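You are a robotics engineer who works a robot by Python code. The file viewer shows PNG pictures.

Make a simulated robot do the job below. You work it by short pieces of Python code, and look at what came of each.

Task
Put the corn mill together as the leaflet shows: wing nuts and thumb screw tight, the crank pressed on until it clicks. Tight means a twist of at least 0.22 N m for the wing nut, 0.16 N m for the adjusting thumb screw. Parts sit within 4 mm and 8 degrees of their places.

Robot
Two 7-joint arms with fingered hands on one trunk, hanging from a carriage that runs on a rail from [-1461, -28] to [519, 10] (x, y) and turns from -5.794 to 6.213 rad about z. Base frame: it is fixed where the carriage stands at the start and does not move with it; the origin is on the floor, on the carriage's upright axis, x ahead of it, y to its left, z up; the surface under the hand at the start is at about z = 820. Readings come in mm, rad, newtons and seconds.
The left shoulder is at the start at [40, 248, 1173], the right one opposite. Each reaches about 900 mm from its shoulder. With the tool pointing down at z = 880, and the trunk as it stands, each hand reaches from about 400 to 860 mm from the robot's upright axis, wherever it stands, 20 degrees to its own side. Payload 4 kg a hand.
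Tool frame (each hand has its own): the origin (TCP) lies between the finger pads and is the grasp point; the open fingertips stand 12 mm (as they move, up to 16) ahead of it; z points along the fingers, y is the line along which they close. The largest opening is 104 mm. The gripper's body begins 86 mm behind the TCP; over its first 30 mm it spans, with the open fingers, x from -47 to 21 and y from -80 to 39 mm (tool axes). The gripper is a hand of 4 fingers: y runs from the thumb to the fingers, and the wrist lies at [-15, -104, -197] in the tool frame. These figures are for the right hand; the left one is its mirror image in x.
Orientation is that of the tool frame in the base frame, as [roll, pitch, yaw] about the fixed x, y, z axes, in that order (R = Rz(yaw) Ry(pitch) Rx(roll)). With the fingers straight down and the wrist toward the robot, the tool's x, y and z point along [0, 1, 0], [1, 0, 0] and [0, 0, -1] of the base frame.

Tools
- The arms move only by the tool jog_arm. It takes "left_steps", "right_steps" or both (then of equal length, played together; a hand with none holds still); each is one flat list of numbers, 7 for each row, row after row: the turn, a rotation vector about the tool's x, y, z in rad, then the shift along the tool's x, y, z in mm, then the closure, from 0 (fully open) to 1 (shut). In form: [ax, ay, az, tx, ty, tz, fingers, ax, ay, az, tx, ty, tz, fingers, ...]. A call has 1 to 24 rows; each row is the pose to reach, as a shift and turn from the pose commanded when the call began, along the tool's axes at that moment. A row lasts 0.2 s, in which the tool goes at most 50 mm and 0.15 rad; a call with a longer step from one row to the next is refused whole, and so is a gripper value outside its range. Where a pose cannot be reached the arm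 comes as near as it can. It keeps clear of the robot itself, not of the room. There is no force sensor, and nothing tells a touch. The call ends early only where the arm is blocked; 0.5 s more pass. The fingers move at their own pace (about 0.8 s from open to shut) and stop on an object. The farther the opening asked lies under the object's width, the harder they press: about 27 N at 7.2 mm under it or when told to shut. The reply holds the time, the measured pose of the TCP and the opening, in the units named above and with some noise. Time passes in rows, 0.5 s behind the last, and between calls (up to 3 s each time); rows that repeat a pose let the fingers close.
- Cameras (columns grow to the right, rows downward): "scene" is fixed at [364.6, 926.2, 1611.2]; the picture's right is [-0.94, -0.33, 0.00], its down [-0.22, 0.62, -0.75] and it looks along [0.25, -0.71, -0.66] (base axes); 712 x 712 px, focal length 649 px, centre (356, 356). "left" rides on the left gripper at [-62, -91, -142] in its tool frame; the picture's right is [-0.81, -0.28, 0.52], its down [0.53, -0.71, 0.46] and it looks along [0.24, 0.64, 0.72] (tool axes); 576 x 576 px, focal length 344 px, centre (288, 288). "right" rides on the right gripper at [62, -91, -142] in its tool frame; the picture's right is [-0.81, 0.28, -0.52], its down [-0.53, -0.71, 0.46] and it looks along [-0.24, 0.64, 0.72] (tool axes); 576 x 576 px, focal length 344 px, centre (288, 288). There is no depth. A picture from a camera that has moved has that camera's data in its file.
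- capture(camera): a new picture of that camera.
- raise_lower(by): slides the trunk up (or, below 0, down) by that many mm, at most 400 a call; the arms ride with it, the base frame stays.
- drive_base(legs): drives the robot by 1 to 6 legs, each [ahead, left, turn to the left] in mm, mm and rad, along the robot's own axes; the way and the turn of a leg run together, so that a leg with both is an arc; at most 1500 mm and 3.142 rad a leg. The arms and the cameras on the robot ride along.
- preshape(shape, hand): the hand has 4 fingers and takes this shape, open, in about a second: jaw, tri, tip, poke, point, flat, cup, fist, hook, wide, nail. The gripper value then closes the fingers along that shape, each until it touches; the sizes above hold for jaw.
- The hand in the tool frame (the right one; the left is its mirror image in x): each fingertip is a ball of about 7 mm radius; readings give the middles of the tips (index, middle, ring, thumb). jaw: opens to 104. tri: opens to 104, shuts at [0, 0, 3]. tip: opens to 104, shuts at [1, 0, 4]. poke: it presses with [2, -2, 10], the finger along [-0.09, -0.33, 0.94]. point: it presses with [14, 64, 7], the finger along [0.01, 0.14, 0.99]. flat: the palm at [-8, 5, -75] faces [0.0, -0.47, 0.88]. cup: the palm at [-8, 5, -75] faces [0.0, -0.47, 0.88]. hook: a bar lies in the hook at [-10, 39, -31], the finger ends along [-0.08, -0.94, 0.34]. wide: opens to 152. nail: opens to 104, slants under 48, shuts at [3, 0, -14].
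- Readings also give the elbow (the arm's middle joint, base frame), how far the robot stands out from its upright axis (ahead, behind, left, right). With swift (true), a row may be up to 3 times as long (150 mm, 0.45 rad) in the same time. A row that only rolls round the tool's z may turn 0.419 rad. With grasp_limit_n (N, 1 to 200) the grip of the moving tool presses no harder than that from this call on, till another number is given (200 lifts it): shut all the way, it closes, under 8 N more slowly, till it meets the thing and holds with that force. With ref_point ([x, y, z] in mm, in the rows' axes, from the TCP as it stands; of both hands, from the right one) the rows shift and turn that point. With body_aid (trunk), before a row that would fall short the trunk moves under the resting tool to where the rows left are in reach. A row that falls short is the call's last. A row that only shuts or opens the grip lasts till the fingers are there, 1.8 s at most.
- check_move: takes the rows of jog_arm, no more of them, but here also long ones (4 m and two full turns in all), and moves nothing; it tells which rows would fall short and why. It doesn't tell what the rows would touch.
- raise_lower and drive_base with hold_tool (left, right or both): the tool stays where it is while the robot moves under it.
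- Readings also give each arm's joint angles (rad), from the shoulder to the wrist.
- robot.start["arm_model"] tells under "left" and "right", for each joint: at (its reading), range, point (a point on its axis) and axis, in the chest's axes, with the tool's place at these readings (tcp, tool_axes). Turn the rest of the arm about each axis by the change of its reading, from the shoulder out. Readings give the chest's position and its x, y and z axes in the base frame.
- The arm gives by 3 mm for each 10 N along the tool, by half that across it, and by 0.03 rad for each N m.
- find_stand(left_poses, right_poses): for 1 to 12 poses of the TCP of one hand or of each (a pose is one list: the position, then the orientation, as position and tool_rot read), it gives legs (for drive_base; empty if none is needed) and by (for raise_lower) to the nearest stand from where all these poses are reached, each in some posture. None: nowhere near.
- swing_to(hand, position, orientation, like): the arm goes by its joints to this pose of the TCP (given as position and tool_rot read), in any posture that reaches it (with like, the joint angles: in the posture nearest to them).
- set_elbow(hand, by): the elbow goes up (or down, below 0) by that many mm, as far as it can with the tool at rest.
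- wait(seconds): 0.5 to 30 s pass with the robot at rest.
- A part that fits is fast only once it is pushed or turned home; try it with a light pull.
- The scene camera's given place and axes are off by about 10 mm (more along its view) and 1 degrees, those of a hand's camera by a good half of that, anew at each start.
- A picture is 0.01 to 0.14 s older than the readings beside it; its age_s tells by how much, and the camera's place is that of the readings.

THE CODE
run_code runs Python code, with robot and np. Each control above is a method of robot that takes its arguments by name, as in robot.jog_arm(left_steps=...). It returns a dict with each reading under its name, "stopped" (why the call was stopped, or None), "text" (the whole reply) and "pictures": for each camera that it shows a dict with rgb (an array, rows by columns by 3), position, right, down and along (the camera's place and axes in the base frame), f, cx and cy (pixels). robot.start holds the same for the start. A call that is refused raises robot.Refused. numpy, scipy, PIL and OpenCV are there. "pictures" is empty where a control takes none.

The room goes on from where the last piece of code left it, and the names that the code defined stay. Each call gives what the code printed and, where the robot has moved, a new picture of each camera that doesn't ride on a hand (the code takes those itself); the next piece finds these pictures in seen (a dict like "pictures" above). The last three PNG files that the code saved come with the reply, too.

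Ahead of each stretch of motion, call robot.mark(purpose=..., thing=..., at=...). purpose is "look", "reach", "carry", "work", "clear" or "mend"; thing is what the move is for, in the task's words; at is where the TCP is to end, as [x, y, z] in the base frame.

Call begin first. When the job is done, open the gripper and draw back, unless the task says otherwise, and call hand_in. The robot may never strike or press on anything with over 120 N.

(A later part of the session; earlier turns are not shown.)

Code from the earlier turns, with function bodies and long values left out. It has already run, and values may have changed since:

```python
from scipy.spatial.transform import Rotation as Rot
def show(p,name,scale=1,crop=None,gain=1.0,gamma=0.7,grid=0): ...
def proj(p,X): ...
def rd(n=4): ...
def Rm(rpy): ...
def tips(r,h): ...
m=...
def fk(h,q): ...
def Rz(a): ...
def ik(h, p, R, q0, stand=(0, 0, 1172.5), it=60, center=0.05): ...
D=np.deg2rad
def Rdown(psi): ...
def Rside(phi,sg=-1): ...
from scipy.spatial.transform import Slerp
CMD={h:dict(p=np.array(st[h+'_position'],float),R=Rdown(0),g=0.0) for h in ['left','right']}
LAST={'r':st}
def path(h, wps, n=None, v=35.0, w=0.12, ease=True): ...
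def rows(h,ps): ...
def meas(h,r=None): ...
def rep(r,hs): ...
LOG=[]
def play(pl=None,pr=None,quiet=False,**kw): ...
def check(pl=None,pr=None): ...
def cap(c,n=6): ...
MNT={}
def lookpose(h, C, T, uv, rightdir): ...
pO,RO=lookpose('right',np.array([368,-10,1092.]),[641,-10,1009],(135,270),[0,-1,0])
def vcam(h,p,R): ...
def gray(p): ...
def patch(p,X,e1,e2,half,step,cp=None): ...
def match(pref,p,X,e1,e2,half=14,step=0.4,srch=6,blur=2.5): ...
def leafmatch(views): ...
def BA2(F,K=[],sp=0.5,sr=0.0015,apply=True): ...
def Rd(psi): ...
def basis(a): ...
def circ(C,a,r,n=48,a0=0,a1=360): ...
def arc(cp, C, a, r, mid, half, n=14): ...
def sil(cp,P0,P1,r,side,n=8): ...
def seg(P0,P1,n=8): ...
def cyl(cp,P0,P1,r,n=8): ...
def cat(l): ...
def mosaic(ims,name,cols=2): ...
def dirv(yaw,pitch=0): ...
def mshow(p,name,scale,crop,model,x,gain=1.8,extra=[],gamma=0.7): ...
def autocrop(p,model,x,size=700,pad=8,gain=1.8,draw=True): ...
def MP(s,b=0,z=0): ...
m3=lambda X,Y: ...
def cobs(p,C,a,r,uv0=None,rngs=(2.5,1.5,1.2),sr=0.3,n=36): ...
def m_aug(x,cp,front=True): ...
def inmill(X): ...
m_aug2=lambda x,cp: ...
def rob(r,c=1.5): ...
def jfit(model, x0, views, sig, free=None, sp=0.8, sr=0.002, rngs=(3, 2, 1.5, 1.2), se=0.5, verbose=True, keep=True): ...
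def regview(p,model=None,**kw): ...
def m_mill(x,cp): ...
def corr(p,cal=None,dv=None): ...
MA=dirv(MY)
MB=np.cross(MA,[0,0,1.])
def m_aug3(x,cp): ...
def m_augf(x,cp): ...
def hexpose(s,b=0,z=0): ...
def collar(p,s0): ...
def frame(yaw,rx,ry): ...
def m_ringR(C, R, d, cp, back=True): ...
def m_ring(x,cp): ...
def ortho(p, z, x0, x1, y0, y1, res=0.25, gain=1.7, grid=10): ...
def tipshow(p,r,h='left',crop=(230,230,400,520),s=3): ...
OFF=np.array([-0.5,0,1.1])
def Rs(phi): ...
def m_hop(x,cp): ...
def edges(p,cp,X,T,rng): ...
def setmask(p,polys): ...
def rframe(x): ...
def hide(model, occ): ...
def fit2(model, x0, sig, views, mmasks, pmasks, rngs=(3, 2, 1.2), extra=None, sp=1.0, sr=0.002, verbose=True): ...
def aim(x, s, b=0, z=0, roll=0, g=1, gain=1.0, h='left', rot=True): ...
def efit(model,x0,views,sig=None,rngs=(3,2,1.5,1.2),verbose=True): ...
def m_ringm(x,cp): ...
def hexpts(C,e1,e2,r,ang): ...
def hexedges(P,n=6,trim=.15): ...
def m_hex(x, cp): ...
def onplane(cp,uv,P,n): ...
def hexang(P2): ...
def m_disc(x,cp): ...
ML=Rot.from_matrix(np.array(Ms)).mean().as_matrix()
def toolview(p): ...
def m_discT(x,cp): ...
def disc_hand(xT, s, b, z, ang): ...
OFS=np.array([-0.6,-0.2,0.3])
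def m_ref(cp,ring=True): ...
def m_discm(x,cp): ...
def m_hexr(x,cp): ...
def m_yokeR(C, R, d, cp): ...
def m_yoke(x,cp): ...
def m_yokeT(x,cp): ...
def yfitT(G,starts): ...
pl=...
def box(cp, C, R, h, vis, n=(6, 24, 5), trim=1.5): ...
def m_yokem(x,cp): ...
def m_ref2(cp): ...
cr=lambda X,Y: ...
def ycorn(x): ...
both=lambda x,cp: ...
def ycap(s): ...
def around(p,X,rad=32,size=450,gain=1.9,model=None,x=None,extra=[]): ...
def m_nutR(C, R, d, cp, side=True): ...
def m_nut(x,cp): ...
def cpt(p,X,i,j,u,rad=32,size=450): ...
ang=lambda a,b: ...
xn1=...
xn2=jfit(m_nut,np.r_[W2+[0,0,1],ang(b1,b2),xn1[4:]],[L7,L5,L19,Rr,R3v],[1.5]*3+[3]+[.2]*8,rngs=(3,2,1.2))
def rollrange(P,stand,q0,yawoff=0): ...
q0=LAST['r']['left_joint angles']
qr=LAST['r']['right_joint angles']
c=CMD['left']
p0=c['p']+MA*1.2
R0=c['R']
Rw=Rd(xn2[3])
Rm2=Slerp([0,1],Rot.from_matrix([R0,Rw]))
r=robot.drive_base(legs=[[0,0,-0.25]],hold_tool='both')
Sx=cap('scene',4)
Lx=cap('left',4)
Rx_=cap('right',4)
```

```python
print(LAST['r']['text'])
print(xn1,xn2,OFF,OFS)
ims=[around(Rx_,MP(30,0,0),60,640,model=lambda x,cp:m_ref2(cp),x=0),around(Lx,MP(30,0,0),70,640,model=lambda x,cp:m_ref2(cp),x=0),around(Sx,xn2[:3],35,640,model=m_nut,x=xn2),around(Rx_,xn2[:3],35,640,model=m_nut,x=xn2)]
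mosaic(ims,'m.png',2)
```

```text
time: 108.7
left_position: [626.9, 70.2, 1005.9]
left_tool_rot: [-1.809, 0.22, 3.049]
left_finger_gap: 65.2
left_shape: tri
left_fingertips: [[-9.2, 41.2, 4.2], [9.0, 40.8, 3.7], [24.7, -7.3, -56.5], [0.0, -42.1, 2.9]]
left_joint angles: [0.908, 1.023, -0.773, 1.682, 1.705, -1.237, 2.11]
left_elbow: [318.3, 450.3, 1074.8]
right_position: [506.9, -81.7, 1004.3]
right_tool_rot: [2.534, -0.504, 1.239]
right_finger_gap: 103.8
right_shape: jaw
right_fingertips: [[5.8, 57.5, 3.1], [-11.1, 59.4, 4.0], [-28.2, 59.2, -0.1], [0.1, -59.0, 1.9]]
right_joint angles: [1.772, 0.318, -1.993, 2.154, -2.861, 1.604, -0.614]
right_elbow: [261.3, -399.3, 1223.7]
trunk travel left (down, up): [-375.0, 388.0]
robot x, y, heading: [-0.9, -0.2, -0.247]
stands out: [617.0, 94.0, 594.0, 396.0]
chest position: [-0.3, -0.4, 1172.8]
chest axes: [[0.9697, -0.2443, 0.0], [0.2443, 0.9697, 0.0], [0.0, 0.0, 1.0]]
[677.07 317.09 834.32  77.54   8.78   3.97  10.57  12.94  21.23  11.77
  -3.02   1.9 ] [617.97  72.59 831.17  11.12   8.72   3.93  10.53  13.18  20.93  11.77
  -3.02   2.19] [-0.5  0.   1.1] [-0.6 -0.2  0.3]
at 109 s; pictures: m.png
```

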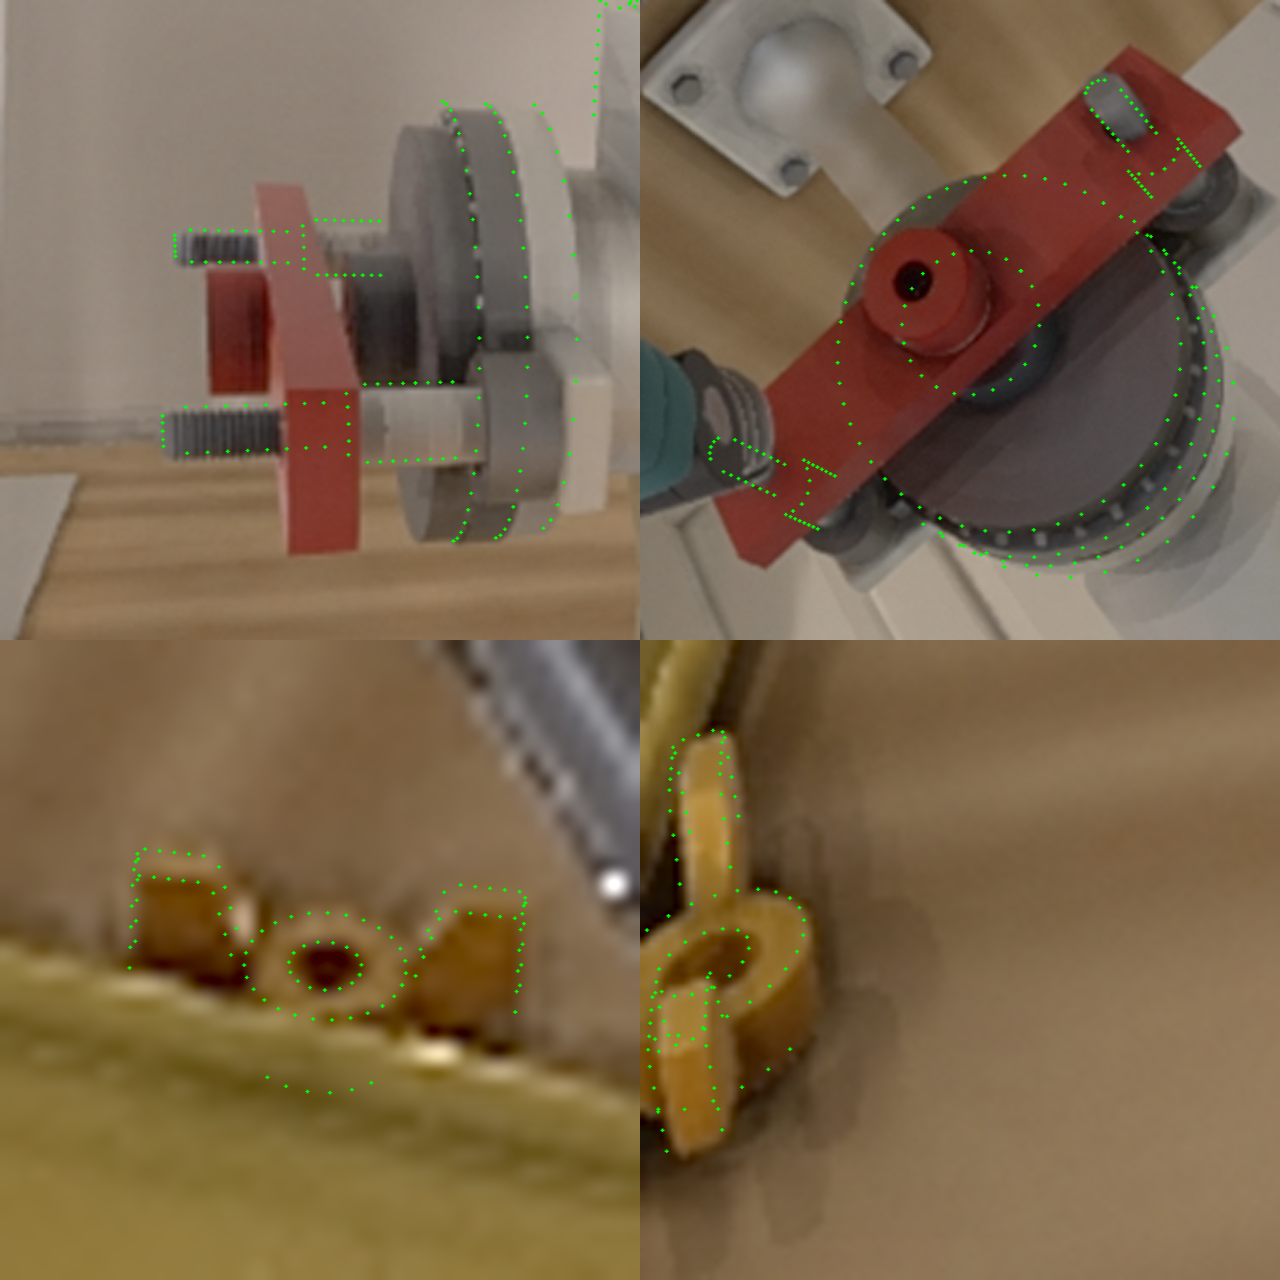

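```python
from scipy.spatial import cKDTree
def capsule(a,b,r0,r1=None,n=6):
    r1=r0 if r1 is None else r1;t=np.linspace(0,1,n)[:,None]
    return np.c_[np.array(a,float)*(1-t)+np.array(b,float)*t,r0*(1-t)+r1*t]
def handmodel(h,g,shape='tip'):
    yt=59-50*g;S={}
    S['wrist']=capsule([15,-104,-197],[13,-50,-130],42,30)
    S['palm']=np.r_[capsule([-5,-50,-125],[-7,24,-84],18,15),capsule([30,-50,-125],[32,24,-84],18,15),capsule([12,-50,-125],[12,24,-84],18,15)]
    F=[]
    nf={'tip':1,'tri':2,'jaw':3}[shape];xs={'tip':[0,11,28],'tri':[-9,9,28],'jaw':[-6,11,28]}[shape]
    for i,(xk,xt) in enumerate(zip((-7,12,31),xs)):
        if i<nf: F+=[capsule([xk,24,-84],[(xk+xt)/2,34+0.45*yt,-42],13,10),capsule([(xk+xt)/2,34+0.45*yt,-42],[xt,yt,3],10,7.2)]
        else: F+=[capsule([xk,24,-84],[xk,30,-36],13,10),capsule([xk,30,-36],[xk,2,-24],10,9),capsule([xk,2,-24],[xk,-7,-56],9,7)]
    S['fingers']=np.concatenate(F)
    S['thumb']=np.r_[capsule([0,-35,-100],[0,-30-0.42*yt,-48],24,13),capsule([0,-30-0.42*yt,-48],[0,-yt,2],12,7.2)]
    S['cam']=np.r_[capsule([-62,-91,-142],[-66,-100,-153],20,20,2),capsule([-62,-95,-148],[5,-90,-170],10,10)]
    if h=='right': S={k:v*[-1,1,1,1] for k,v in S.items()}
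    return S
def cylpts(A,B,r,step=3.):
    A=np.array(A,float);B=np.array(B,float);n=(B-A)/np.linalg.norm(B-A);u=np.cross(n,[.3,.5,.8]);u/=np.linalg.norm(u);v=np.cross(n,u);out=[]
    th=np.linspace(0,2*np.pi,max(8,int(2*np.pi*r/step)),endpoint=False);c=np.cos(th)[:,None]*u+np.sin(th)[:,None]*v
    for t in np.linspace(0,1,max(2,int(np.linalg.norm(B-A)/step))): out.append(A+(B-A)*t+r*c)
    for rr in np.arange(0,r,step): out+=[A+rr*c,B+rr*c]
    return np.concatenate(out)
def boxpts(s0,s1,b0,b1,z0,z1,step=3.):
    return np.array([MP(s,b,z) for s in np.linspace(s0,s1,max(2,int((s1-s0)/step))) for b in np.linspace(b0,b1,max(2,int((b1-b0)/step))) for z in np.linspace(z0,z1,max(2,int((z1-z0)/step)))])
def hoppts(C):
    out=[];th=np.linspace(0,2*np.pi,130)
    for dz in np.arange(0,106,3.):
        r=np.interp(dz,[0,20,70,105],[64,64,26,24]);out.append(np.c_[C[0]+r*np.cos(th),C[1]+r*np.sin(th),np.full_like(th,C[2]-dz)])
    return np.concatenate(out)
OBST={'mill':np.concatenate([cylpts(MP(-8,0,0),MP(14,0,0),46),cylpts(MP(-110,0,0),MP(-8,0,0),29),cylpts(MP(-152,0,0),MP(-110,0,0),8),cylpts(MP(-50,0,20),MP(-50,0,62),30),cylpts(MP(-50,0,-180),MP(-50,0,-20),19),boxpts(30,40,-69,69,-14,14),boxpts(-8,8,-68,68,-13,13),cylpts(MP(40,0,0),MP(50,0,0),12)]+[cylpts(MP(0,b,0),MP(56,b,0),4) for b in (-54,54)]),
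 'hopper':hoppts([723.6,169.5,930]),
 'screw':np.r_[cylpts([738,276.7,853],[738,276.7,867],15.5),cylpts([738,276.7,825],[738,276.7,853],4)],
 'crank':np.r_[cylpts([661,396,830],[661,396,913],13),cylpts([658.8,535,826],[658.8,535,854],14)],
 'holder':cylpts([692,300,825],[692,300,850],12),
 'leaflet':np.array([[822+(z-821)*158/266,y,z] for y in np.arange(64,490,6.) for z in np.arange(821,1090,6.)])}
TREES={k:cKDTree(v) for k,v in OBST.items()}
def clear(h,ps,shape='tip',skip=(),thr=25):
    best={}
    for i,(p,R,g) in enumerate(ps):
        for part,S in handmodel(h,g,shape).items():
            X=p+S[:,:3]@R.T
            ds={k:(T.query(X)[0]-S[:,3]).min() for k,T in TREES.items() if k not in skip}
            ds['table']=np.where(X[:,0]>475-S[:,3],X[:,2]-S[:,3]-824,999).min()
            for k,d in ds.items():
                if d<best.get((k,part),(1e9,))[0]: best[(k,part)]=(d,i)
    print({k:(round(float(v[0]),1),v[1]) for k,v in sorted(best.items(),key=lambda kv:kv[1][0]) if v[0]<thr},'of',len(ps))
def readavg(n=8):
    rs=[robot.capture(camera='left') for _ in range(n)];out={}
    for h in ('left','right'):
        out[h]=(np.mean([r[h+'_position'] for r in rs],0),Rot.from_matrix([Rm(r[h+'_tool_rot']) for r in rs]).mean().as_matrix())
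    LAST['r']=rs[-1]
    return out
m=readavg()
for h in m: print(h,m[h][0]-CMD[h]['p'],np.rad2deg(Rot.from_matrix(m[h][1]@CMD[h]['R'].T).as_rotvec()))
for c,r in LOG[-3:]:
    for h in m: print(h,np.array(r[h+'_position'])-c[h]['p'],np.rad2deg(Rot.from_matrix(Rm(r[h+'_tool_rot'])@c[h]['R'].T).as_rotvec()))
RN=Rd(11.1);pN=np.array([618.0,72.6,842.])
Rmid=Slerp([0,1],Rot.from_matrix([CMD['left']['R'],RN]))(0.55).as_matrix()
pl=path('left',[((605,90,965),Rmid,0.4),(pN+[-4,6,50],RN,0.5),(pN+[0,0,28],RN,0.5),(pN,RN,0.5)],v=30,w=0.125)
clear('left',pl,thr=45);check(pl)
```

```text
Traceback (most recent call last):
  File "code90", line 55, in <module>
    m=readavg()
  File "code90", line 52, in readavg
    out[h]=(np.mean([r[h+'_position'] for r in rs],0),Rot.from_matrix([Rm(r[h+'_tool_rot']) for r in rs]).mean().as_matrix())
                     ~^^^^^^^^^^^^^^^
KeyError: 'left_position'
at 109 s; pictures: none, as the robot has not moved
```

```python
r=robot.capture(camera='left');print({k:v for k,v in r.items() if k!='pictures'})
def toolpose(p):
    h=p['cam'];B=np.stack([p['right'],p['down'],p['along']],1);U,_,Vt=np.linalg.svd(B@MNT[h][1].T);R=U@Vt
    return p['position']-R@MNT[h][0],R
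for c,r in LOG[-3:]:
    for h in ('left','right'): print(h,np.array(r[h+'_position'])-c[h]['p'],np.rad2deg(Rot.from_matrix(Rm(r[h+'_tool_rot'])@c[h]['R'].T).as_rotvec()))
for h,p in (('left',Lx),('right',Rx_)):
    a,R=toolpose(p);print(h,a-CMD[h]['p'],np.rad2deg(Rot.from_matrix(R@CMD[h]['R'].T).as_rotvec()),p['sd'])
    a,R=meas(h);print(h,a-CMD[h]['p'],np.rad2deg(Rot.from_matrix(R@CMD[h]['R'].T).as_rotvec()))
RN=Rd(11.1);pN=np.array([618.0,72.6,842.])
Rmid=Slerp([0,1],Rot.from_matrix([CMD['left']['R'],RN]))(0.55).as_matrix()
pl=path('left',[((605,90,965),Rmid,0.4),(pN+[-4,6,50],RN,0.5),(pN+[0,0,28],RN,0.5),(pN,RN,0.5)],v=30,w=0.125)
clear('left',pl,thr=45);check(pl)
```

```text
{'stopped': None, 'text': 'taken', 'taken': ''}
left [-1.1   0.51  2.32] [-0.29  0.07  0.09]
right [-0.08  0.44 -2.14] [0.35 0.06 0.22]
left [0.76 0.81 1.2 ] [ 0.02 -0.19  0.05]
right [-0.58  0.34 -2.54] [0.35 0.06 0.22]
left [-0.46  1.14  2.9 ] [-0.18 -0.11 -0.02]
right [-0.38 -0.06 -2.44] [0.35 0.06 0.22]
left [-1.25  3.28  1.2 ] [-0.14 -0.29  0.17] [0. 0. 0.]
left [-0.46  3.24  2.7 ] [-0.03 -0.24  0.13]
right [-0.16  1.07 -2.32] [ 0.01 -0.08 -0.06] [0. 0. 0.]
right [-0.18  2.14 -0.94] [-0.01  0.07  0.1 ]
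{('table', 'fingers'): (7.8, 16), ('table', 'thumb'): (8.8, 16), ('mill', 'cam'): (14.9, 15), ('hopper', 'fingers'): (26.0, 12), ('hopper', 'palm'): (28.2, 16)} of 17
left every row is in reach
left fingertips at the last pose, as now bent (base frame): [[660.0, 74.0, 840.0], [656.0, 92.0, 840.0], [606.0, 98.0, 900.0], [577.0, 67.0, 841.0]]
at 109 s; pictures: scene
```

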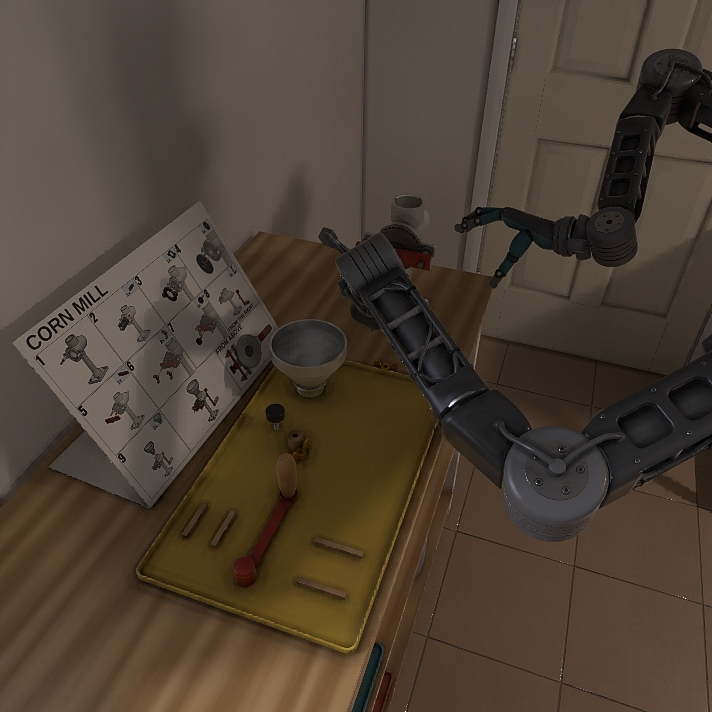

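```python
CMD['left']['p']=CMD['left']['p']+[0,2.3,0];CMD['right']['p']=CMD['right']['p']+[0,1.4,0]
robot.mark(purpose='reach',thing='wing nut',at=[618,73,842])
r=robot.preshape(shape='tip',hand='left');LAST['r']=r;CMD['left']['g']=0.;print(r['left_fingertips'])
pl=path('left',[((605,90,965),Rmid,0.3),(pN+[-4,6,50],RN,0.5),(pN+[0.5,0,22],RN,0.5)],v=30,w=0.125)
r=play(pl);print(r['left_fingertips']);print(tips(r,'left'))
La=cap('left');Ra=cap('right');Sa=cap('scene')
ims=[around(La,xn2[:3]+[0,0,12],55,640,model=m_nut,x=xn2),around(Ra,xn2[:3]+[0,0,12],55,640,model=m_nut,x=xn2),around(Sa,xn2[:3]+[0,0,12],55,640,model=m_nut,x=xn2),mshow(La,None,640/576,(0,0,576,576),None,0)]
mosaic(ims,'m.png',2)
```

```text
[[0.2, 57.9, 2.4], [9.5, -4.9, -46.0], [24.7, -7.3, -56.5], [0.1, -59.7, 1.4]]
left t 113.8 pos [618.3  73.2 867.1] d [-0.2  0.6  3.1] drot(deg) [-0.13 -0.53 -0.03] gap 51.8 q [ 1.1   0.83 -1.3   1.85  0.6  -1.48  1.45]
[[-0.6, 32.8, 4.2], [9.4, -4.3, -47.0], [24.7, -7.3, -56.5], [0.0, -33.1, 3.8]]
[[650.64  78.9  863.18]
 [611.84  81.71 914.02]
 [605.87  96.17 923.44]
 [585.85  66.84 863.02]]
at 114 s; pictures: scene, m.png
```

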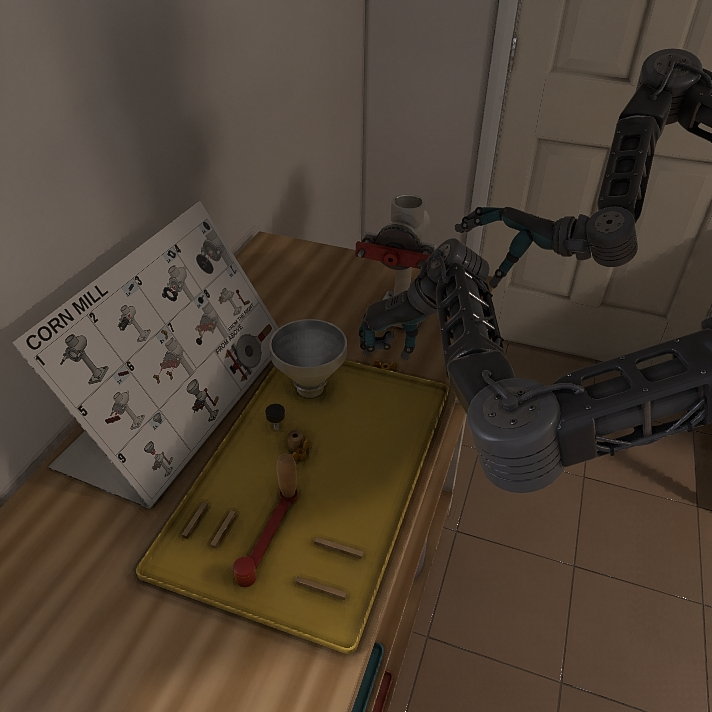

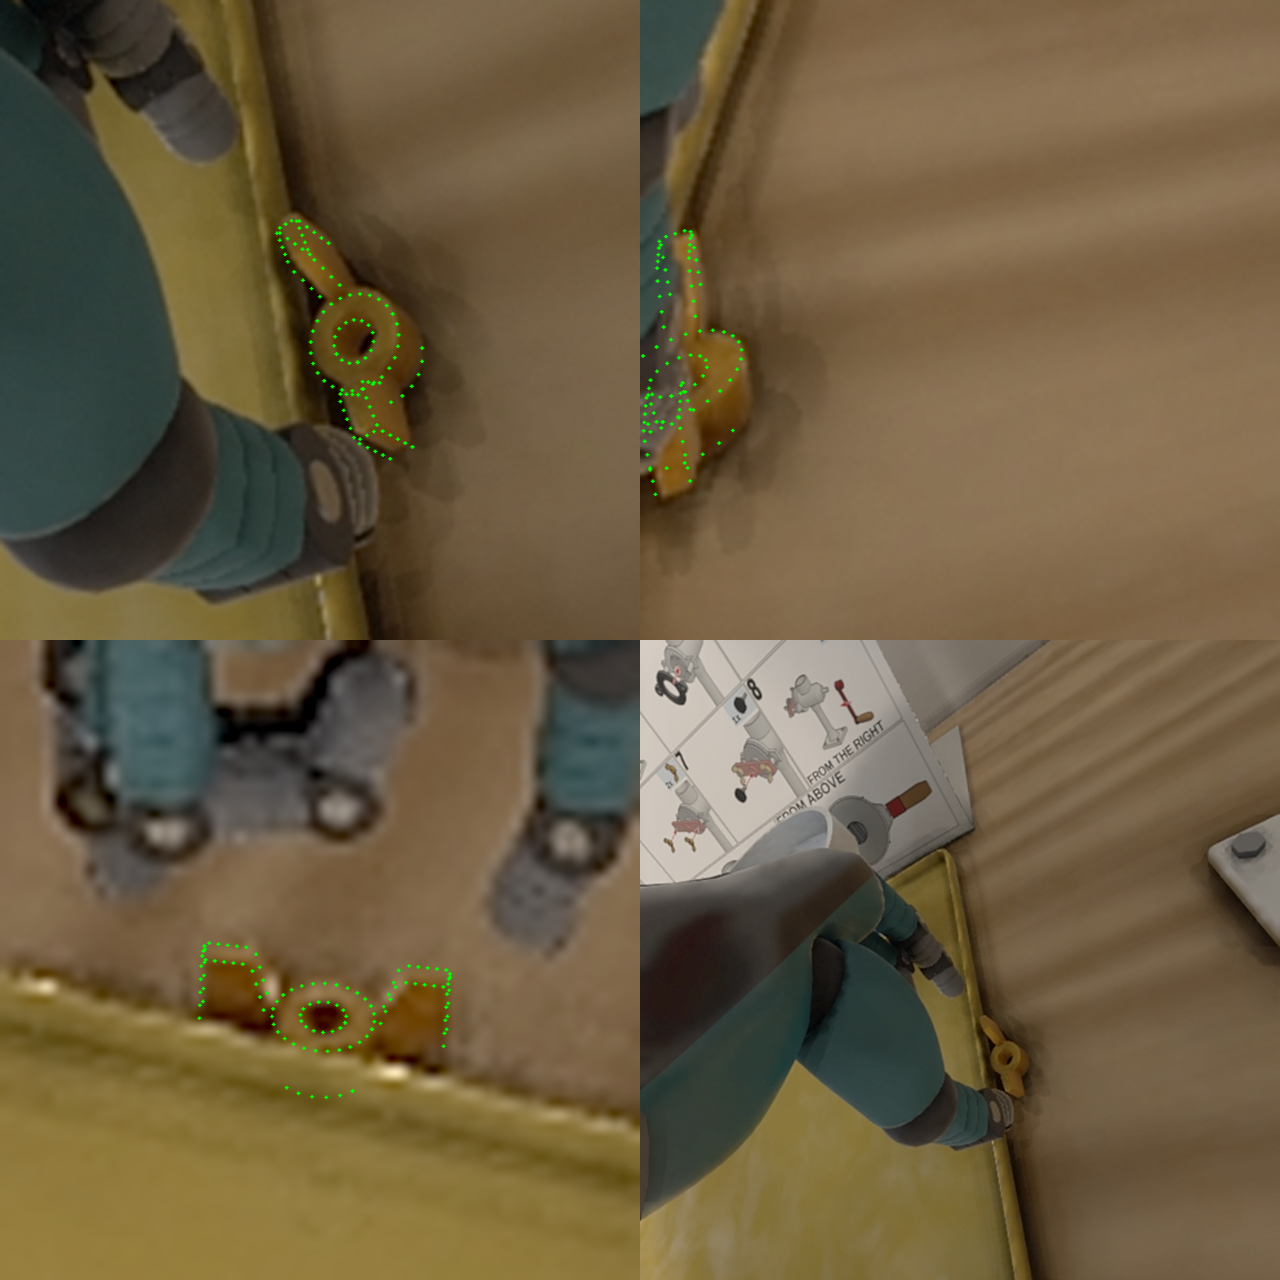

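```python
setmask(La,[])
x=efit(m_nut,xn2,[La],sig=np.r_[3,3,0.3,5,[0.05]*8])
pt,Rt=toolpose(La);print('tool',pt,pt-CMD['left']['p'])
print('nut in tool',Rt.T@(x[:3]-pt))
def tipballs(r,h,cp,pose=None,idx=(0,3),rad=7.):
    p,R=pose or meas(h,r);out=[]
    for i in idx:
        C=p+R@np.array(r[h+'_fingertips'][i]);out.append(circ(C,(C-cp['position'])/np.linalg.norm(C-cp['position']),rad,24))
    return out
r=LAST['r']
ims=[around(La,xn2[:3]+[0,0,14],50,900,model=m_nut,x=x,extra=tipballs(r,'left',corr(La),(pt,Rt))),around(Sa,xn2[:3]+[0,0,14],50,900,model=m_nut,x=x,extra=tipballs(r,'left',corr(Sa),(pt,Rt)))]
mosaic(ims,'m.png',2)
```

```text
fit [619.14  72.29 831.17  10.92   8.72   3.99  10.53  13.16  20.95  11.76
  -3.02   2.13] 
 sd [0.12 0.12 0.27 0.17 0.04 0.04 0.05 0.05 0.05 0.05 0.05 0.04]
tool [620.1   74.62 866.24] [1.6  2.02 2.24]
nut in tool [-1.95 -1.61 35.07]
at 114 s; pictures: m.png
```

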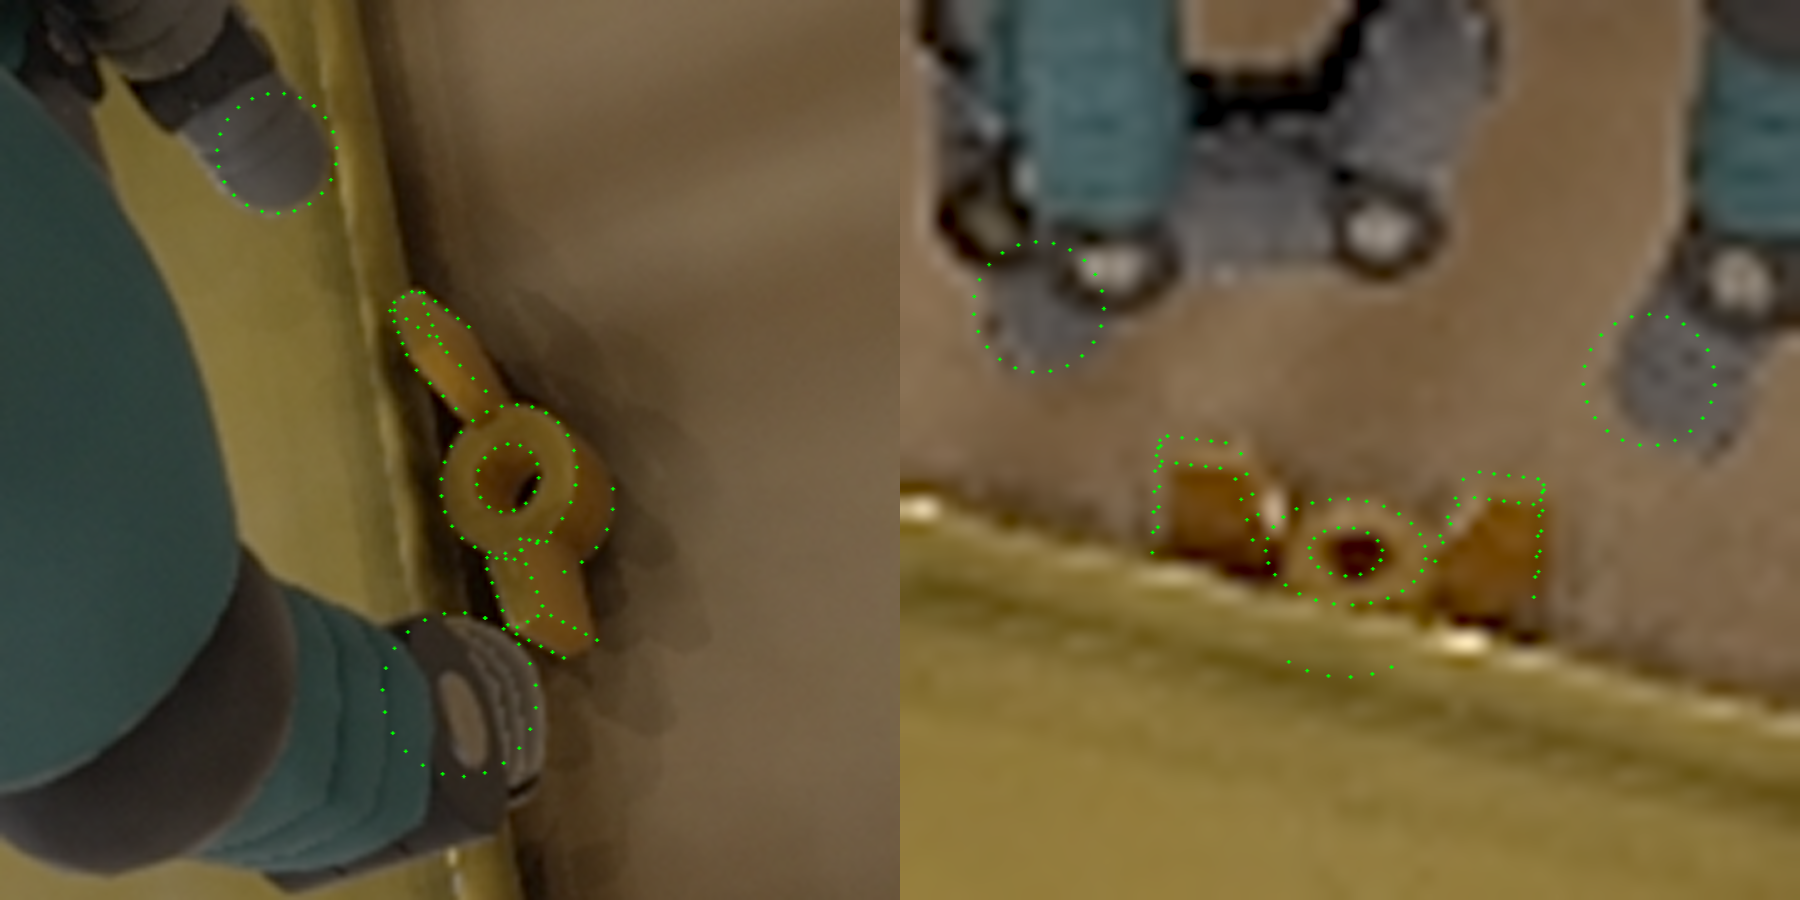

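```python
print(MNT['left']);print(ML)
B=np.stack([La['right'],La['down'],La['along']],1);print(B.T@B)
p,R=meas('left');print(R.T@(La['position']-p), R.T@B)
print(R.T@(corr(La)['position']-p))
for i in range(3):
    q=robot.capture(camera='left')['pictures']['left'];print(q['position'],q['along'],q.get('age_s'))
```

```text
(array([ -63.72,  -92.04, -142.79]), array([[-0.81,  0.53,  0.24],
       [-0.27, -0.71,  0.65],
       [ 0.52,  0.46,  0.72]]))
[[-0.81  0.53  0.24]
 [-0.27 -0.71  0.65]
 [ 0.52  0.46  0.72]]
[[ 1. -0. -0.]
 [-0.  1.  0.]
 [-0.  0.  1.]]
[ -62.55  -89.78 -142.13] [[-0.81  0.53  0.24]
 [-0.28 -0.71  0.64]
 [ 0.52  0.45  0.73]]
[ -57.87  -87.1  -141.31]
[ 540.9   -5.1 1008.7] [ 0.59  0.36 -0.72] 0.043
[ 540.9   -5.1 1008.7] [ 0.59  0.36 -0.72] 0.043
[ 540.9   -5.1 1008.7] [ 0.59  0.36 -0.72] 0.043
at 114 s; pictures: none, as the robot has not moved
```

```python
def toolpose(p):
    h=p['cam'];B=np.stack([p['right'],p['down'],p['along']],1)
    M=ML if h=='left' else np.array([[-0.81,0.28,-0.52],[-0.53,-0.71,0.46],[-0.24,0.64,0.72]]).T
    U,_,Vt=np.linalg.svd(B@M.T);R=U@Vt
    return p['position']-R@np.array([-62. if h=='left' else 62.,-91,-142]),R
pt,Rt=toolpose(La);print('tool',pt,pt-CMD['left']['p'],np.rad2deg(Rot.from_matrix(Rt@CMD['left']['R'].T).as_rotvec()))
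print('nut in tool',Rt.T@(x[:3]-pt),' nut-tool',x[:3]-pt)
r=LAST['r']
ims=[around(La,xn2[:3]+[0,0,14],50,900,model=m_nut,x=x,extra=tipballs(r,'left',corr(La),(pt,Rt))),around(Sa,xn2[:3]+[0,0,14],50,900,model=m_nut,x=xn2,extra=tipballs(r,'left',corr(Sa),(pt,Rt)))]
mosaic(ims,'m.png',2)
```

```text
tool [619.41  72.63 866.99] [0.91 0.03 2.99] [-0.21 -0.42 -0.09]
nut in tool [-0.11 -0.56 35.81]  nut-tool [ -0.26  -0.34 -35.81]
at 114 s; pictures: m.png
```

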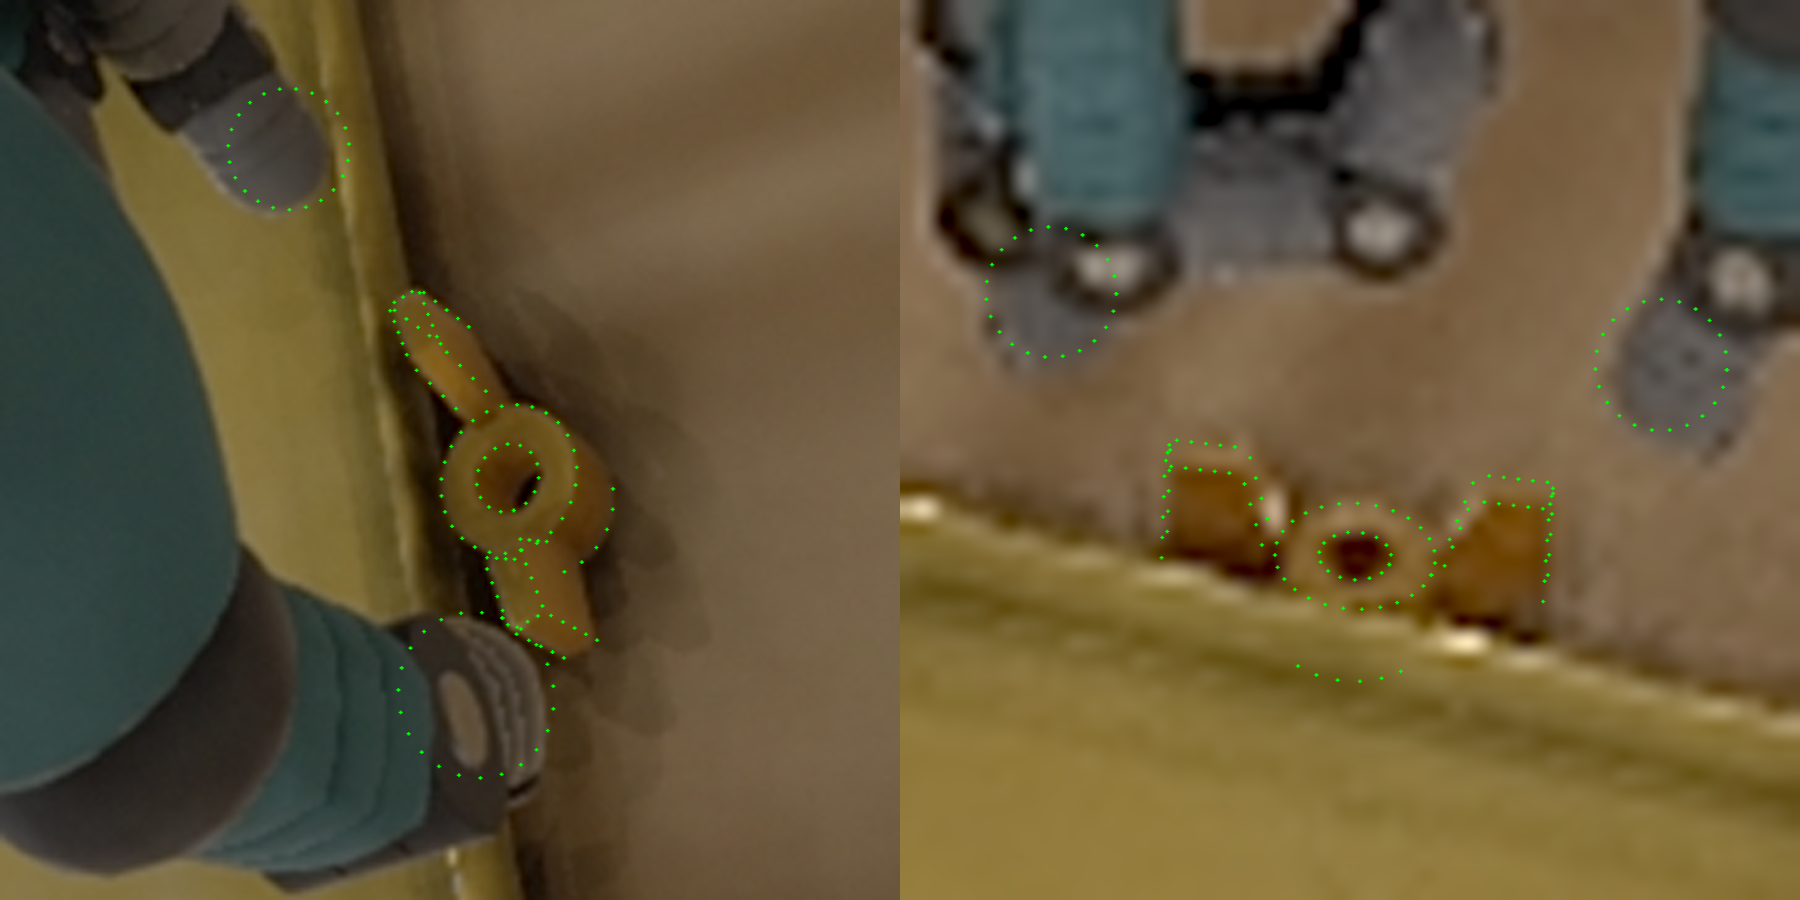

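```python
pg=CMD['left']['p']+[0.0,-1.0,0];pg[2]=840.6
r=play(path('left',[(pg,RN,0.55)],n=4)+[(pg,RN,0.55)],quiet=True);rep(r,['left']);print(r['left_fingertips'])
r=play([(pg,RN,1.0)]*5,grasp_limit_n=10);print(r['left_fingertips'])
Lb=cap('left');Sb=cap('scene')
ims=[around(Lb,xn2[:3]+[0,0,5],45,900,model=m_nut,x=x),around(Sb,xn2[:3]+[0,0,5],45,900,model=m_nut,x=xn2)]
mosaic(ims,'m.png',2)
```

```text
left t 115.0 pos [618.8  70.8 841.7] d [ 0.3 -0.8  1.1] drot(deg) [-0.16 -0.36  0.03] gap 46.9 q [ 1.09  0.81 -1.34  1.82  0.57 -1.44  1.48]
[[-0.5, 31.3, 4.5], [9.4, -4.3, -47.0], [24.7, -7.3, -56.5], [0.8, -30.4, 2.9]]
left t 116.8 pos [619.1  71.  842.1] d [ 0.6 -0.6  1.5] drot(deg) [-0.22 -0.37  0.03] gap 38.3 q [ 1.09  0.81 -1.34  1.82  0.57 -1.44  1.48]
[[-1.1, 26.2, 3.9], [9.3, -2.8, -57.1], [24.5, -6.1, -64.5], [0.1, -25.8, 3.4]]
at 117 s; pictures: scene, m.png
```

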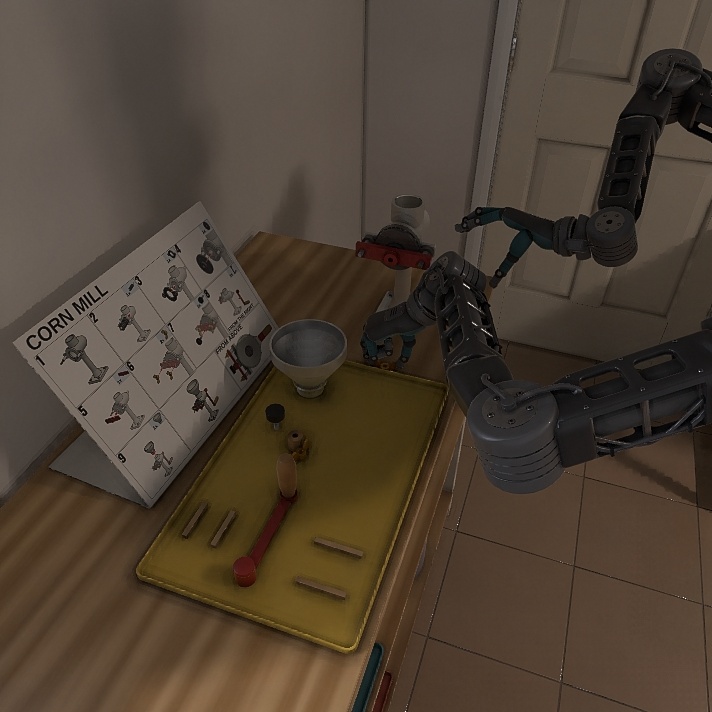

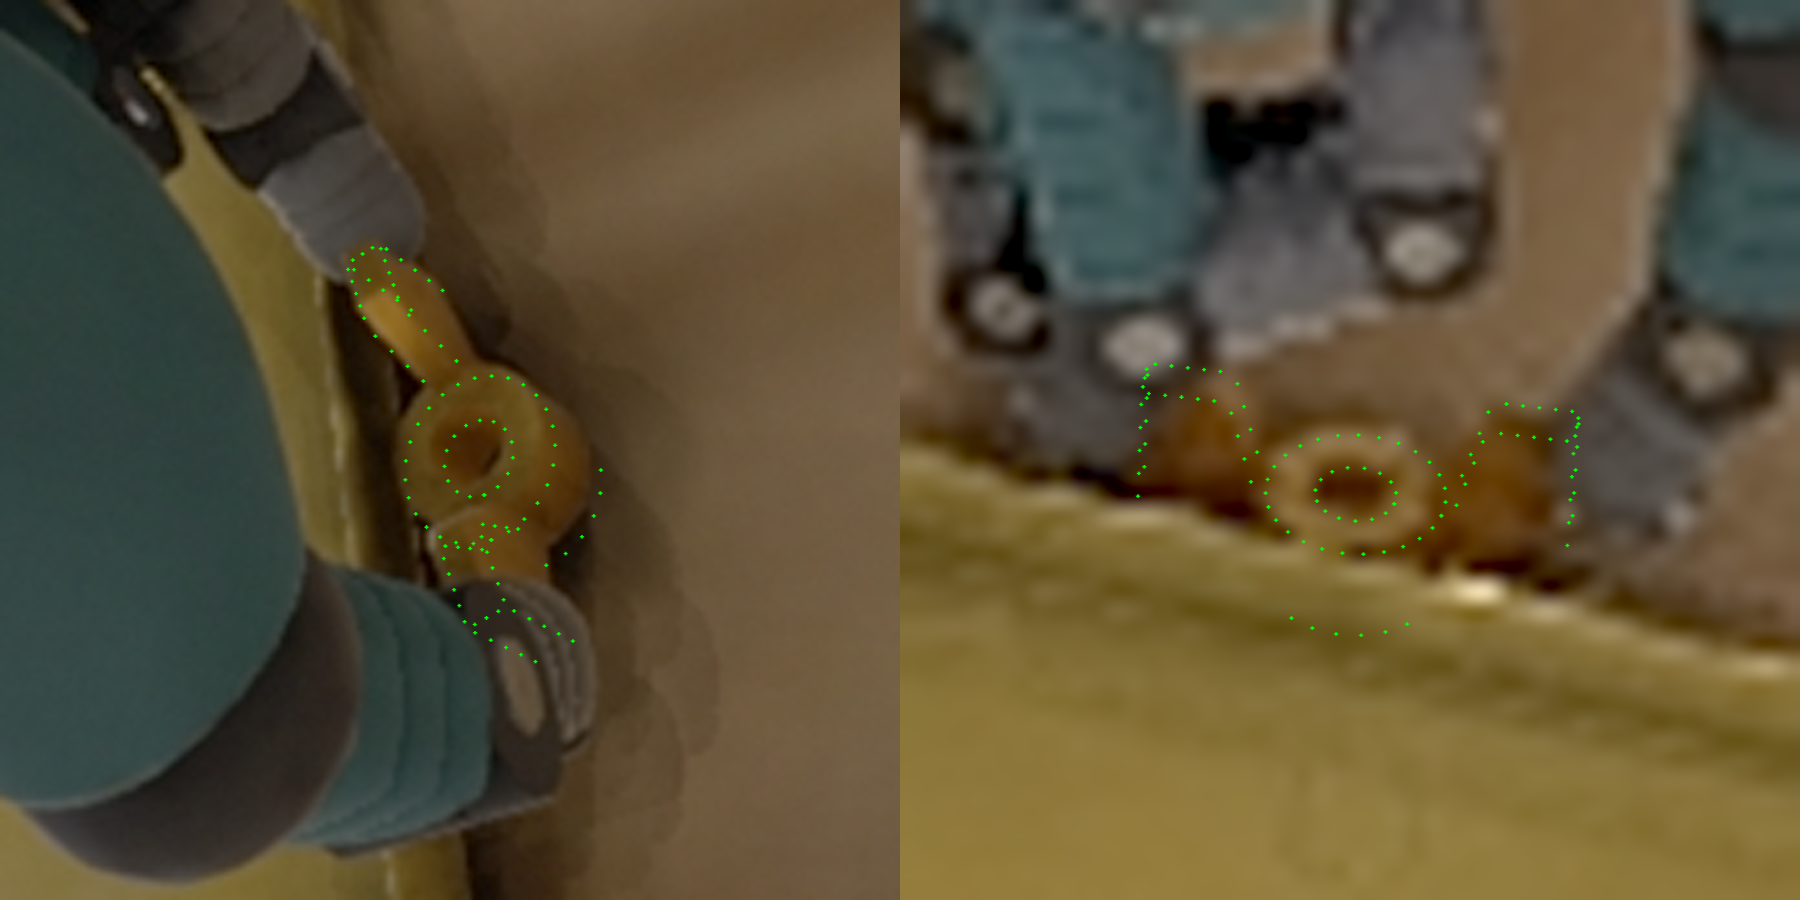

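```python
robot.mark(purpose='carry',thing='wing nut',at=[float(v) for v in MP(66,54,0)])
r=play([(pg+[0,-0.3*min(i,3),z],RN,1.0) for i,z in enumerate((2,6,13,22,30))]);print(r['left_fingertips'])
Lc=cap('left');Sc=cap('scene');Rc_=cap('right')
def m_nutT(x,cp):
    # nut in the tool frame: x = hub top centre, rotvec(deg)
    R=Rot.from_rotvec(D(np.array(x[3:6]))).as_matrix()@np.array([[0,1,0],[1,0,0],[0,0,-1.]])
    return m_nutR(x[:3],R,xn2[4:],cp)
Tc=toolview(Lc)
THUMB=[[(0,330),(200,370),(340,440),(345,500),(0,576)]]
x0=np.array([0,0,11,0,0,0.])
a=around(Tc,[0,0,8],36,900,model=m_nutT,x=x0)
mosaic([a,around(Sc,pg+[0,0,25],45,900)],'m.png',2)
print(proj(corr(Tc),np.array([[0,-21,0],[0,-21,14.],[0,-14,0],[0,0,11]])))
```

```text
left t 118.1 pos [617.5  70.8 873.3] d [-1.   0.1  2.7] drot(deg) [-0.22 -0.37  0.03] gap 38.3 q [ 1.12  0.82 -1.31  1.85  0.62 -1.49  1.45]
[[-1.1, 26.2, 3.9], [9.0, -2.3, -59.8], [25.5, -3.7, -65.9], [0.1, -25.8, 3.4]]
[[309.6  392.76]
 [323.36 399.65]
 [304.95 379.45]
 [307.11 361.66]]
at 118 s; pictures: scene, m.png
```

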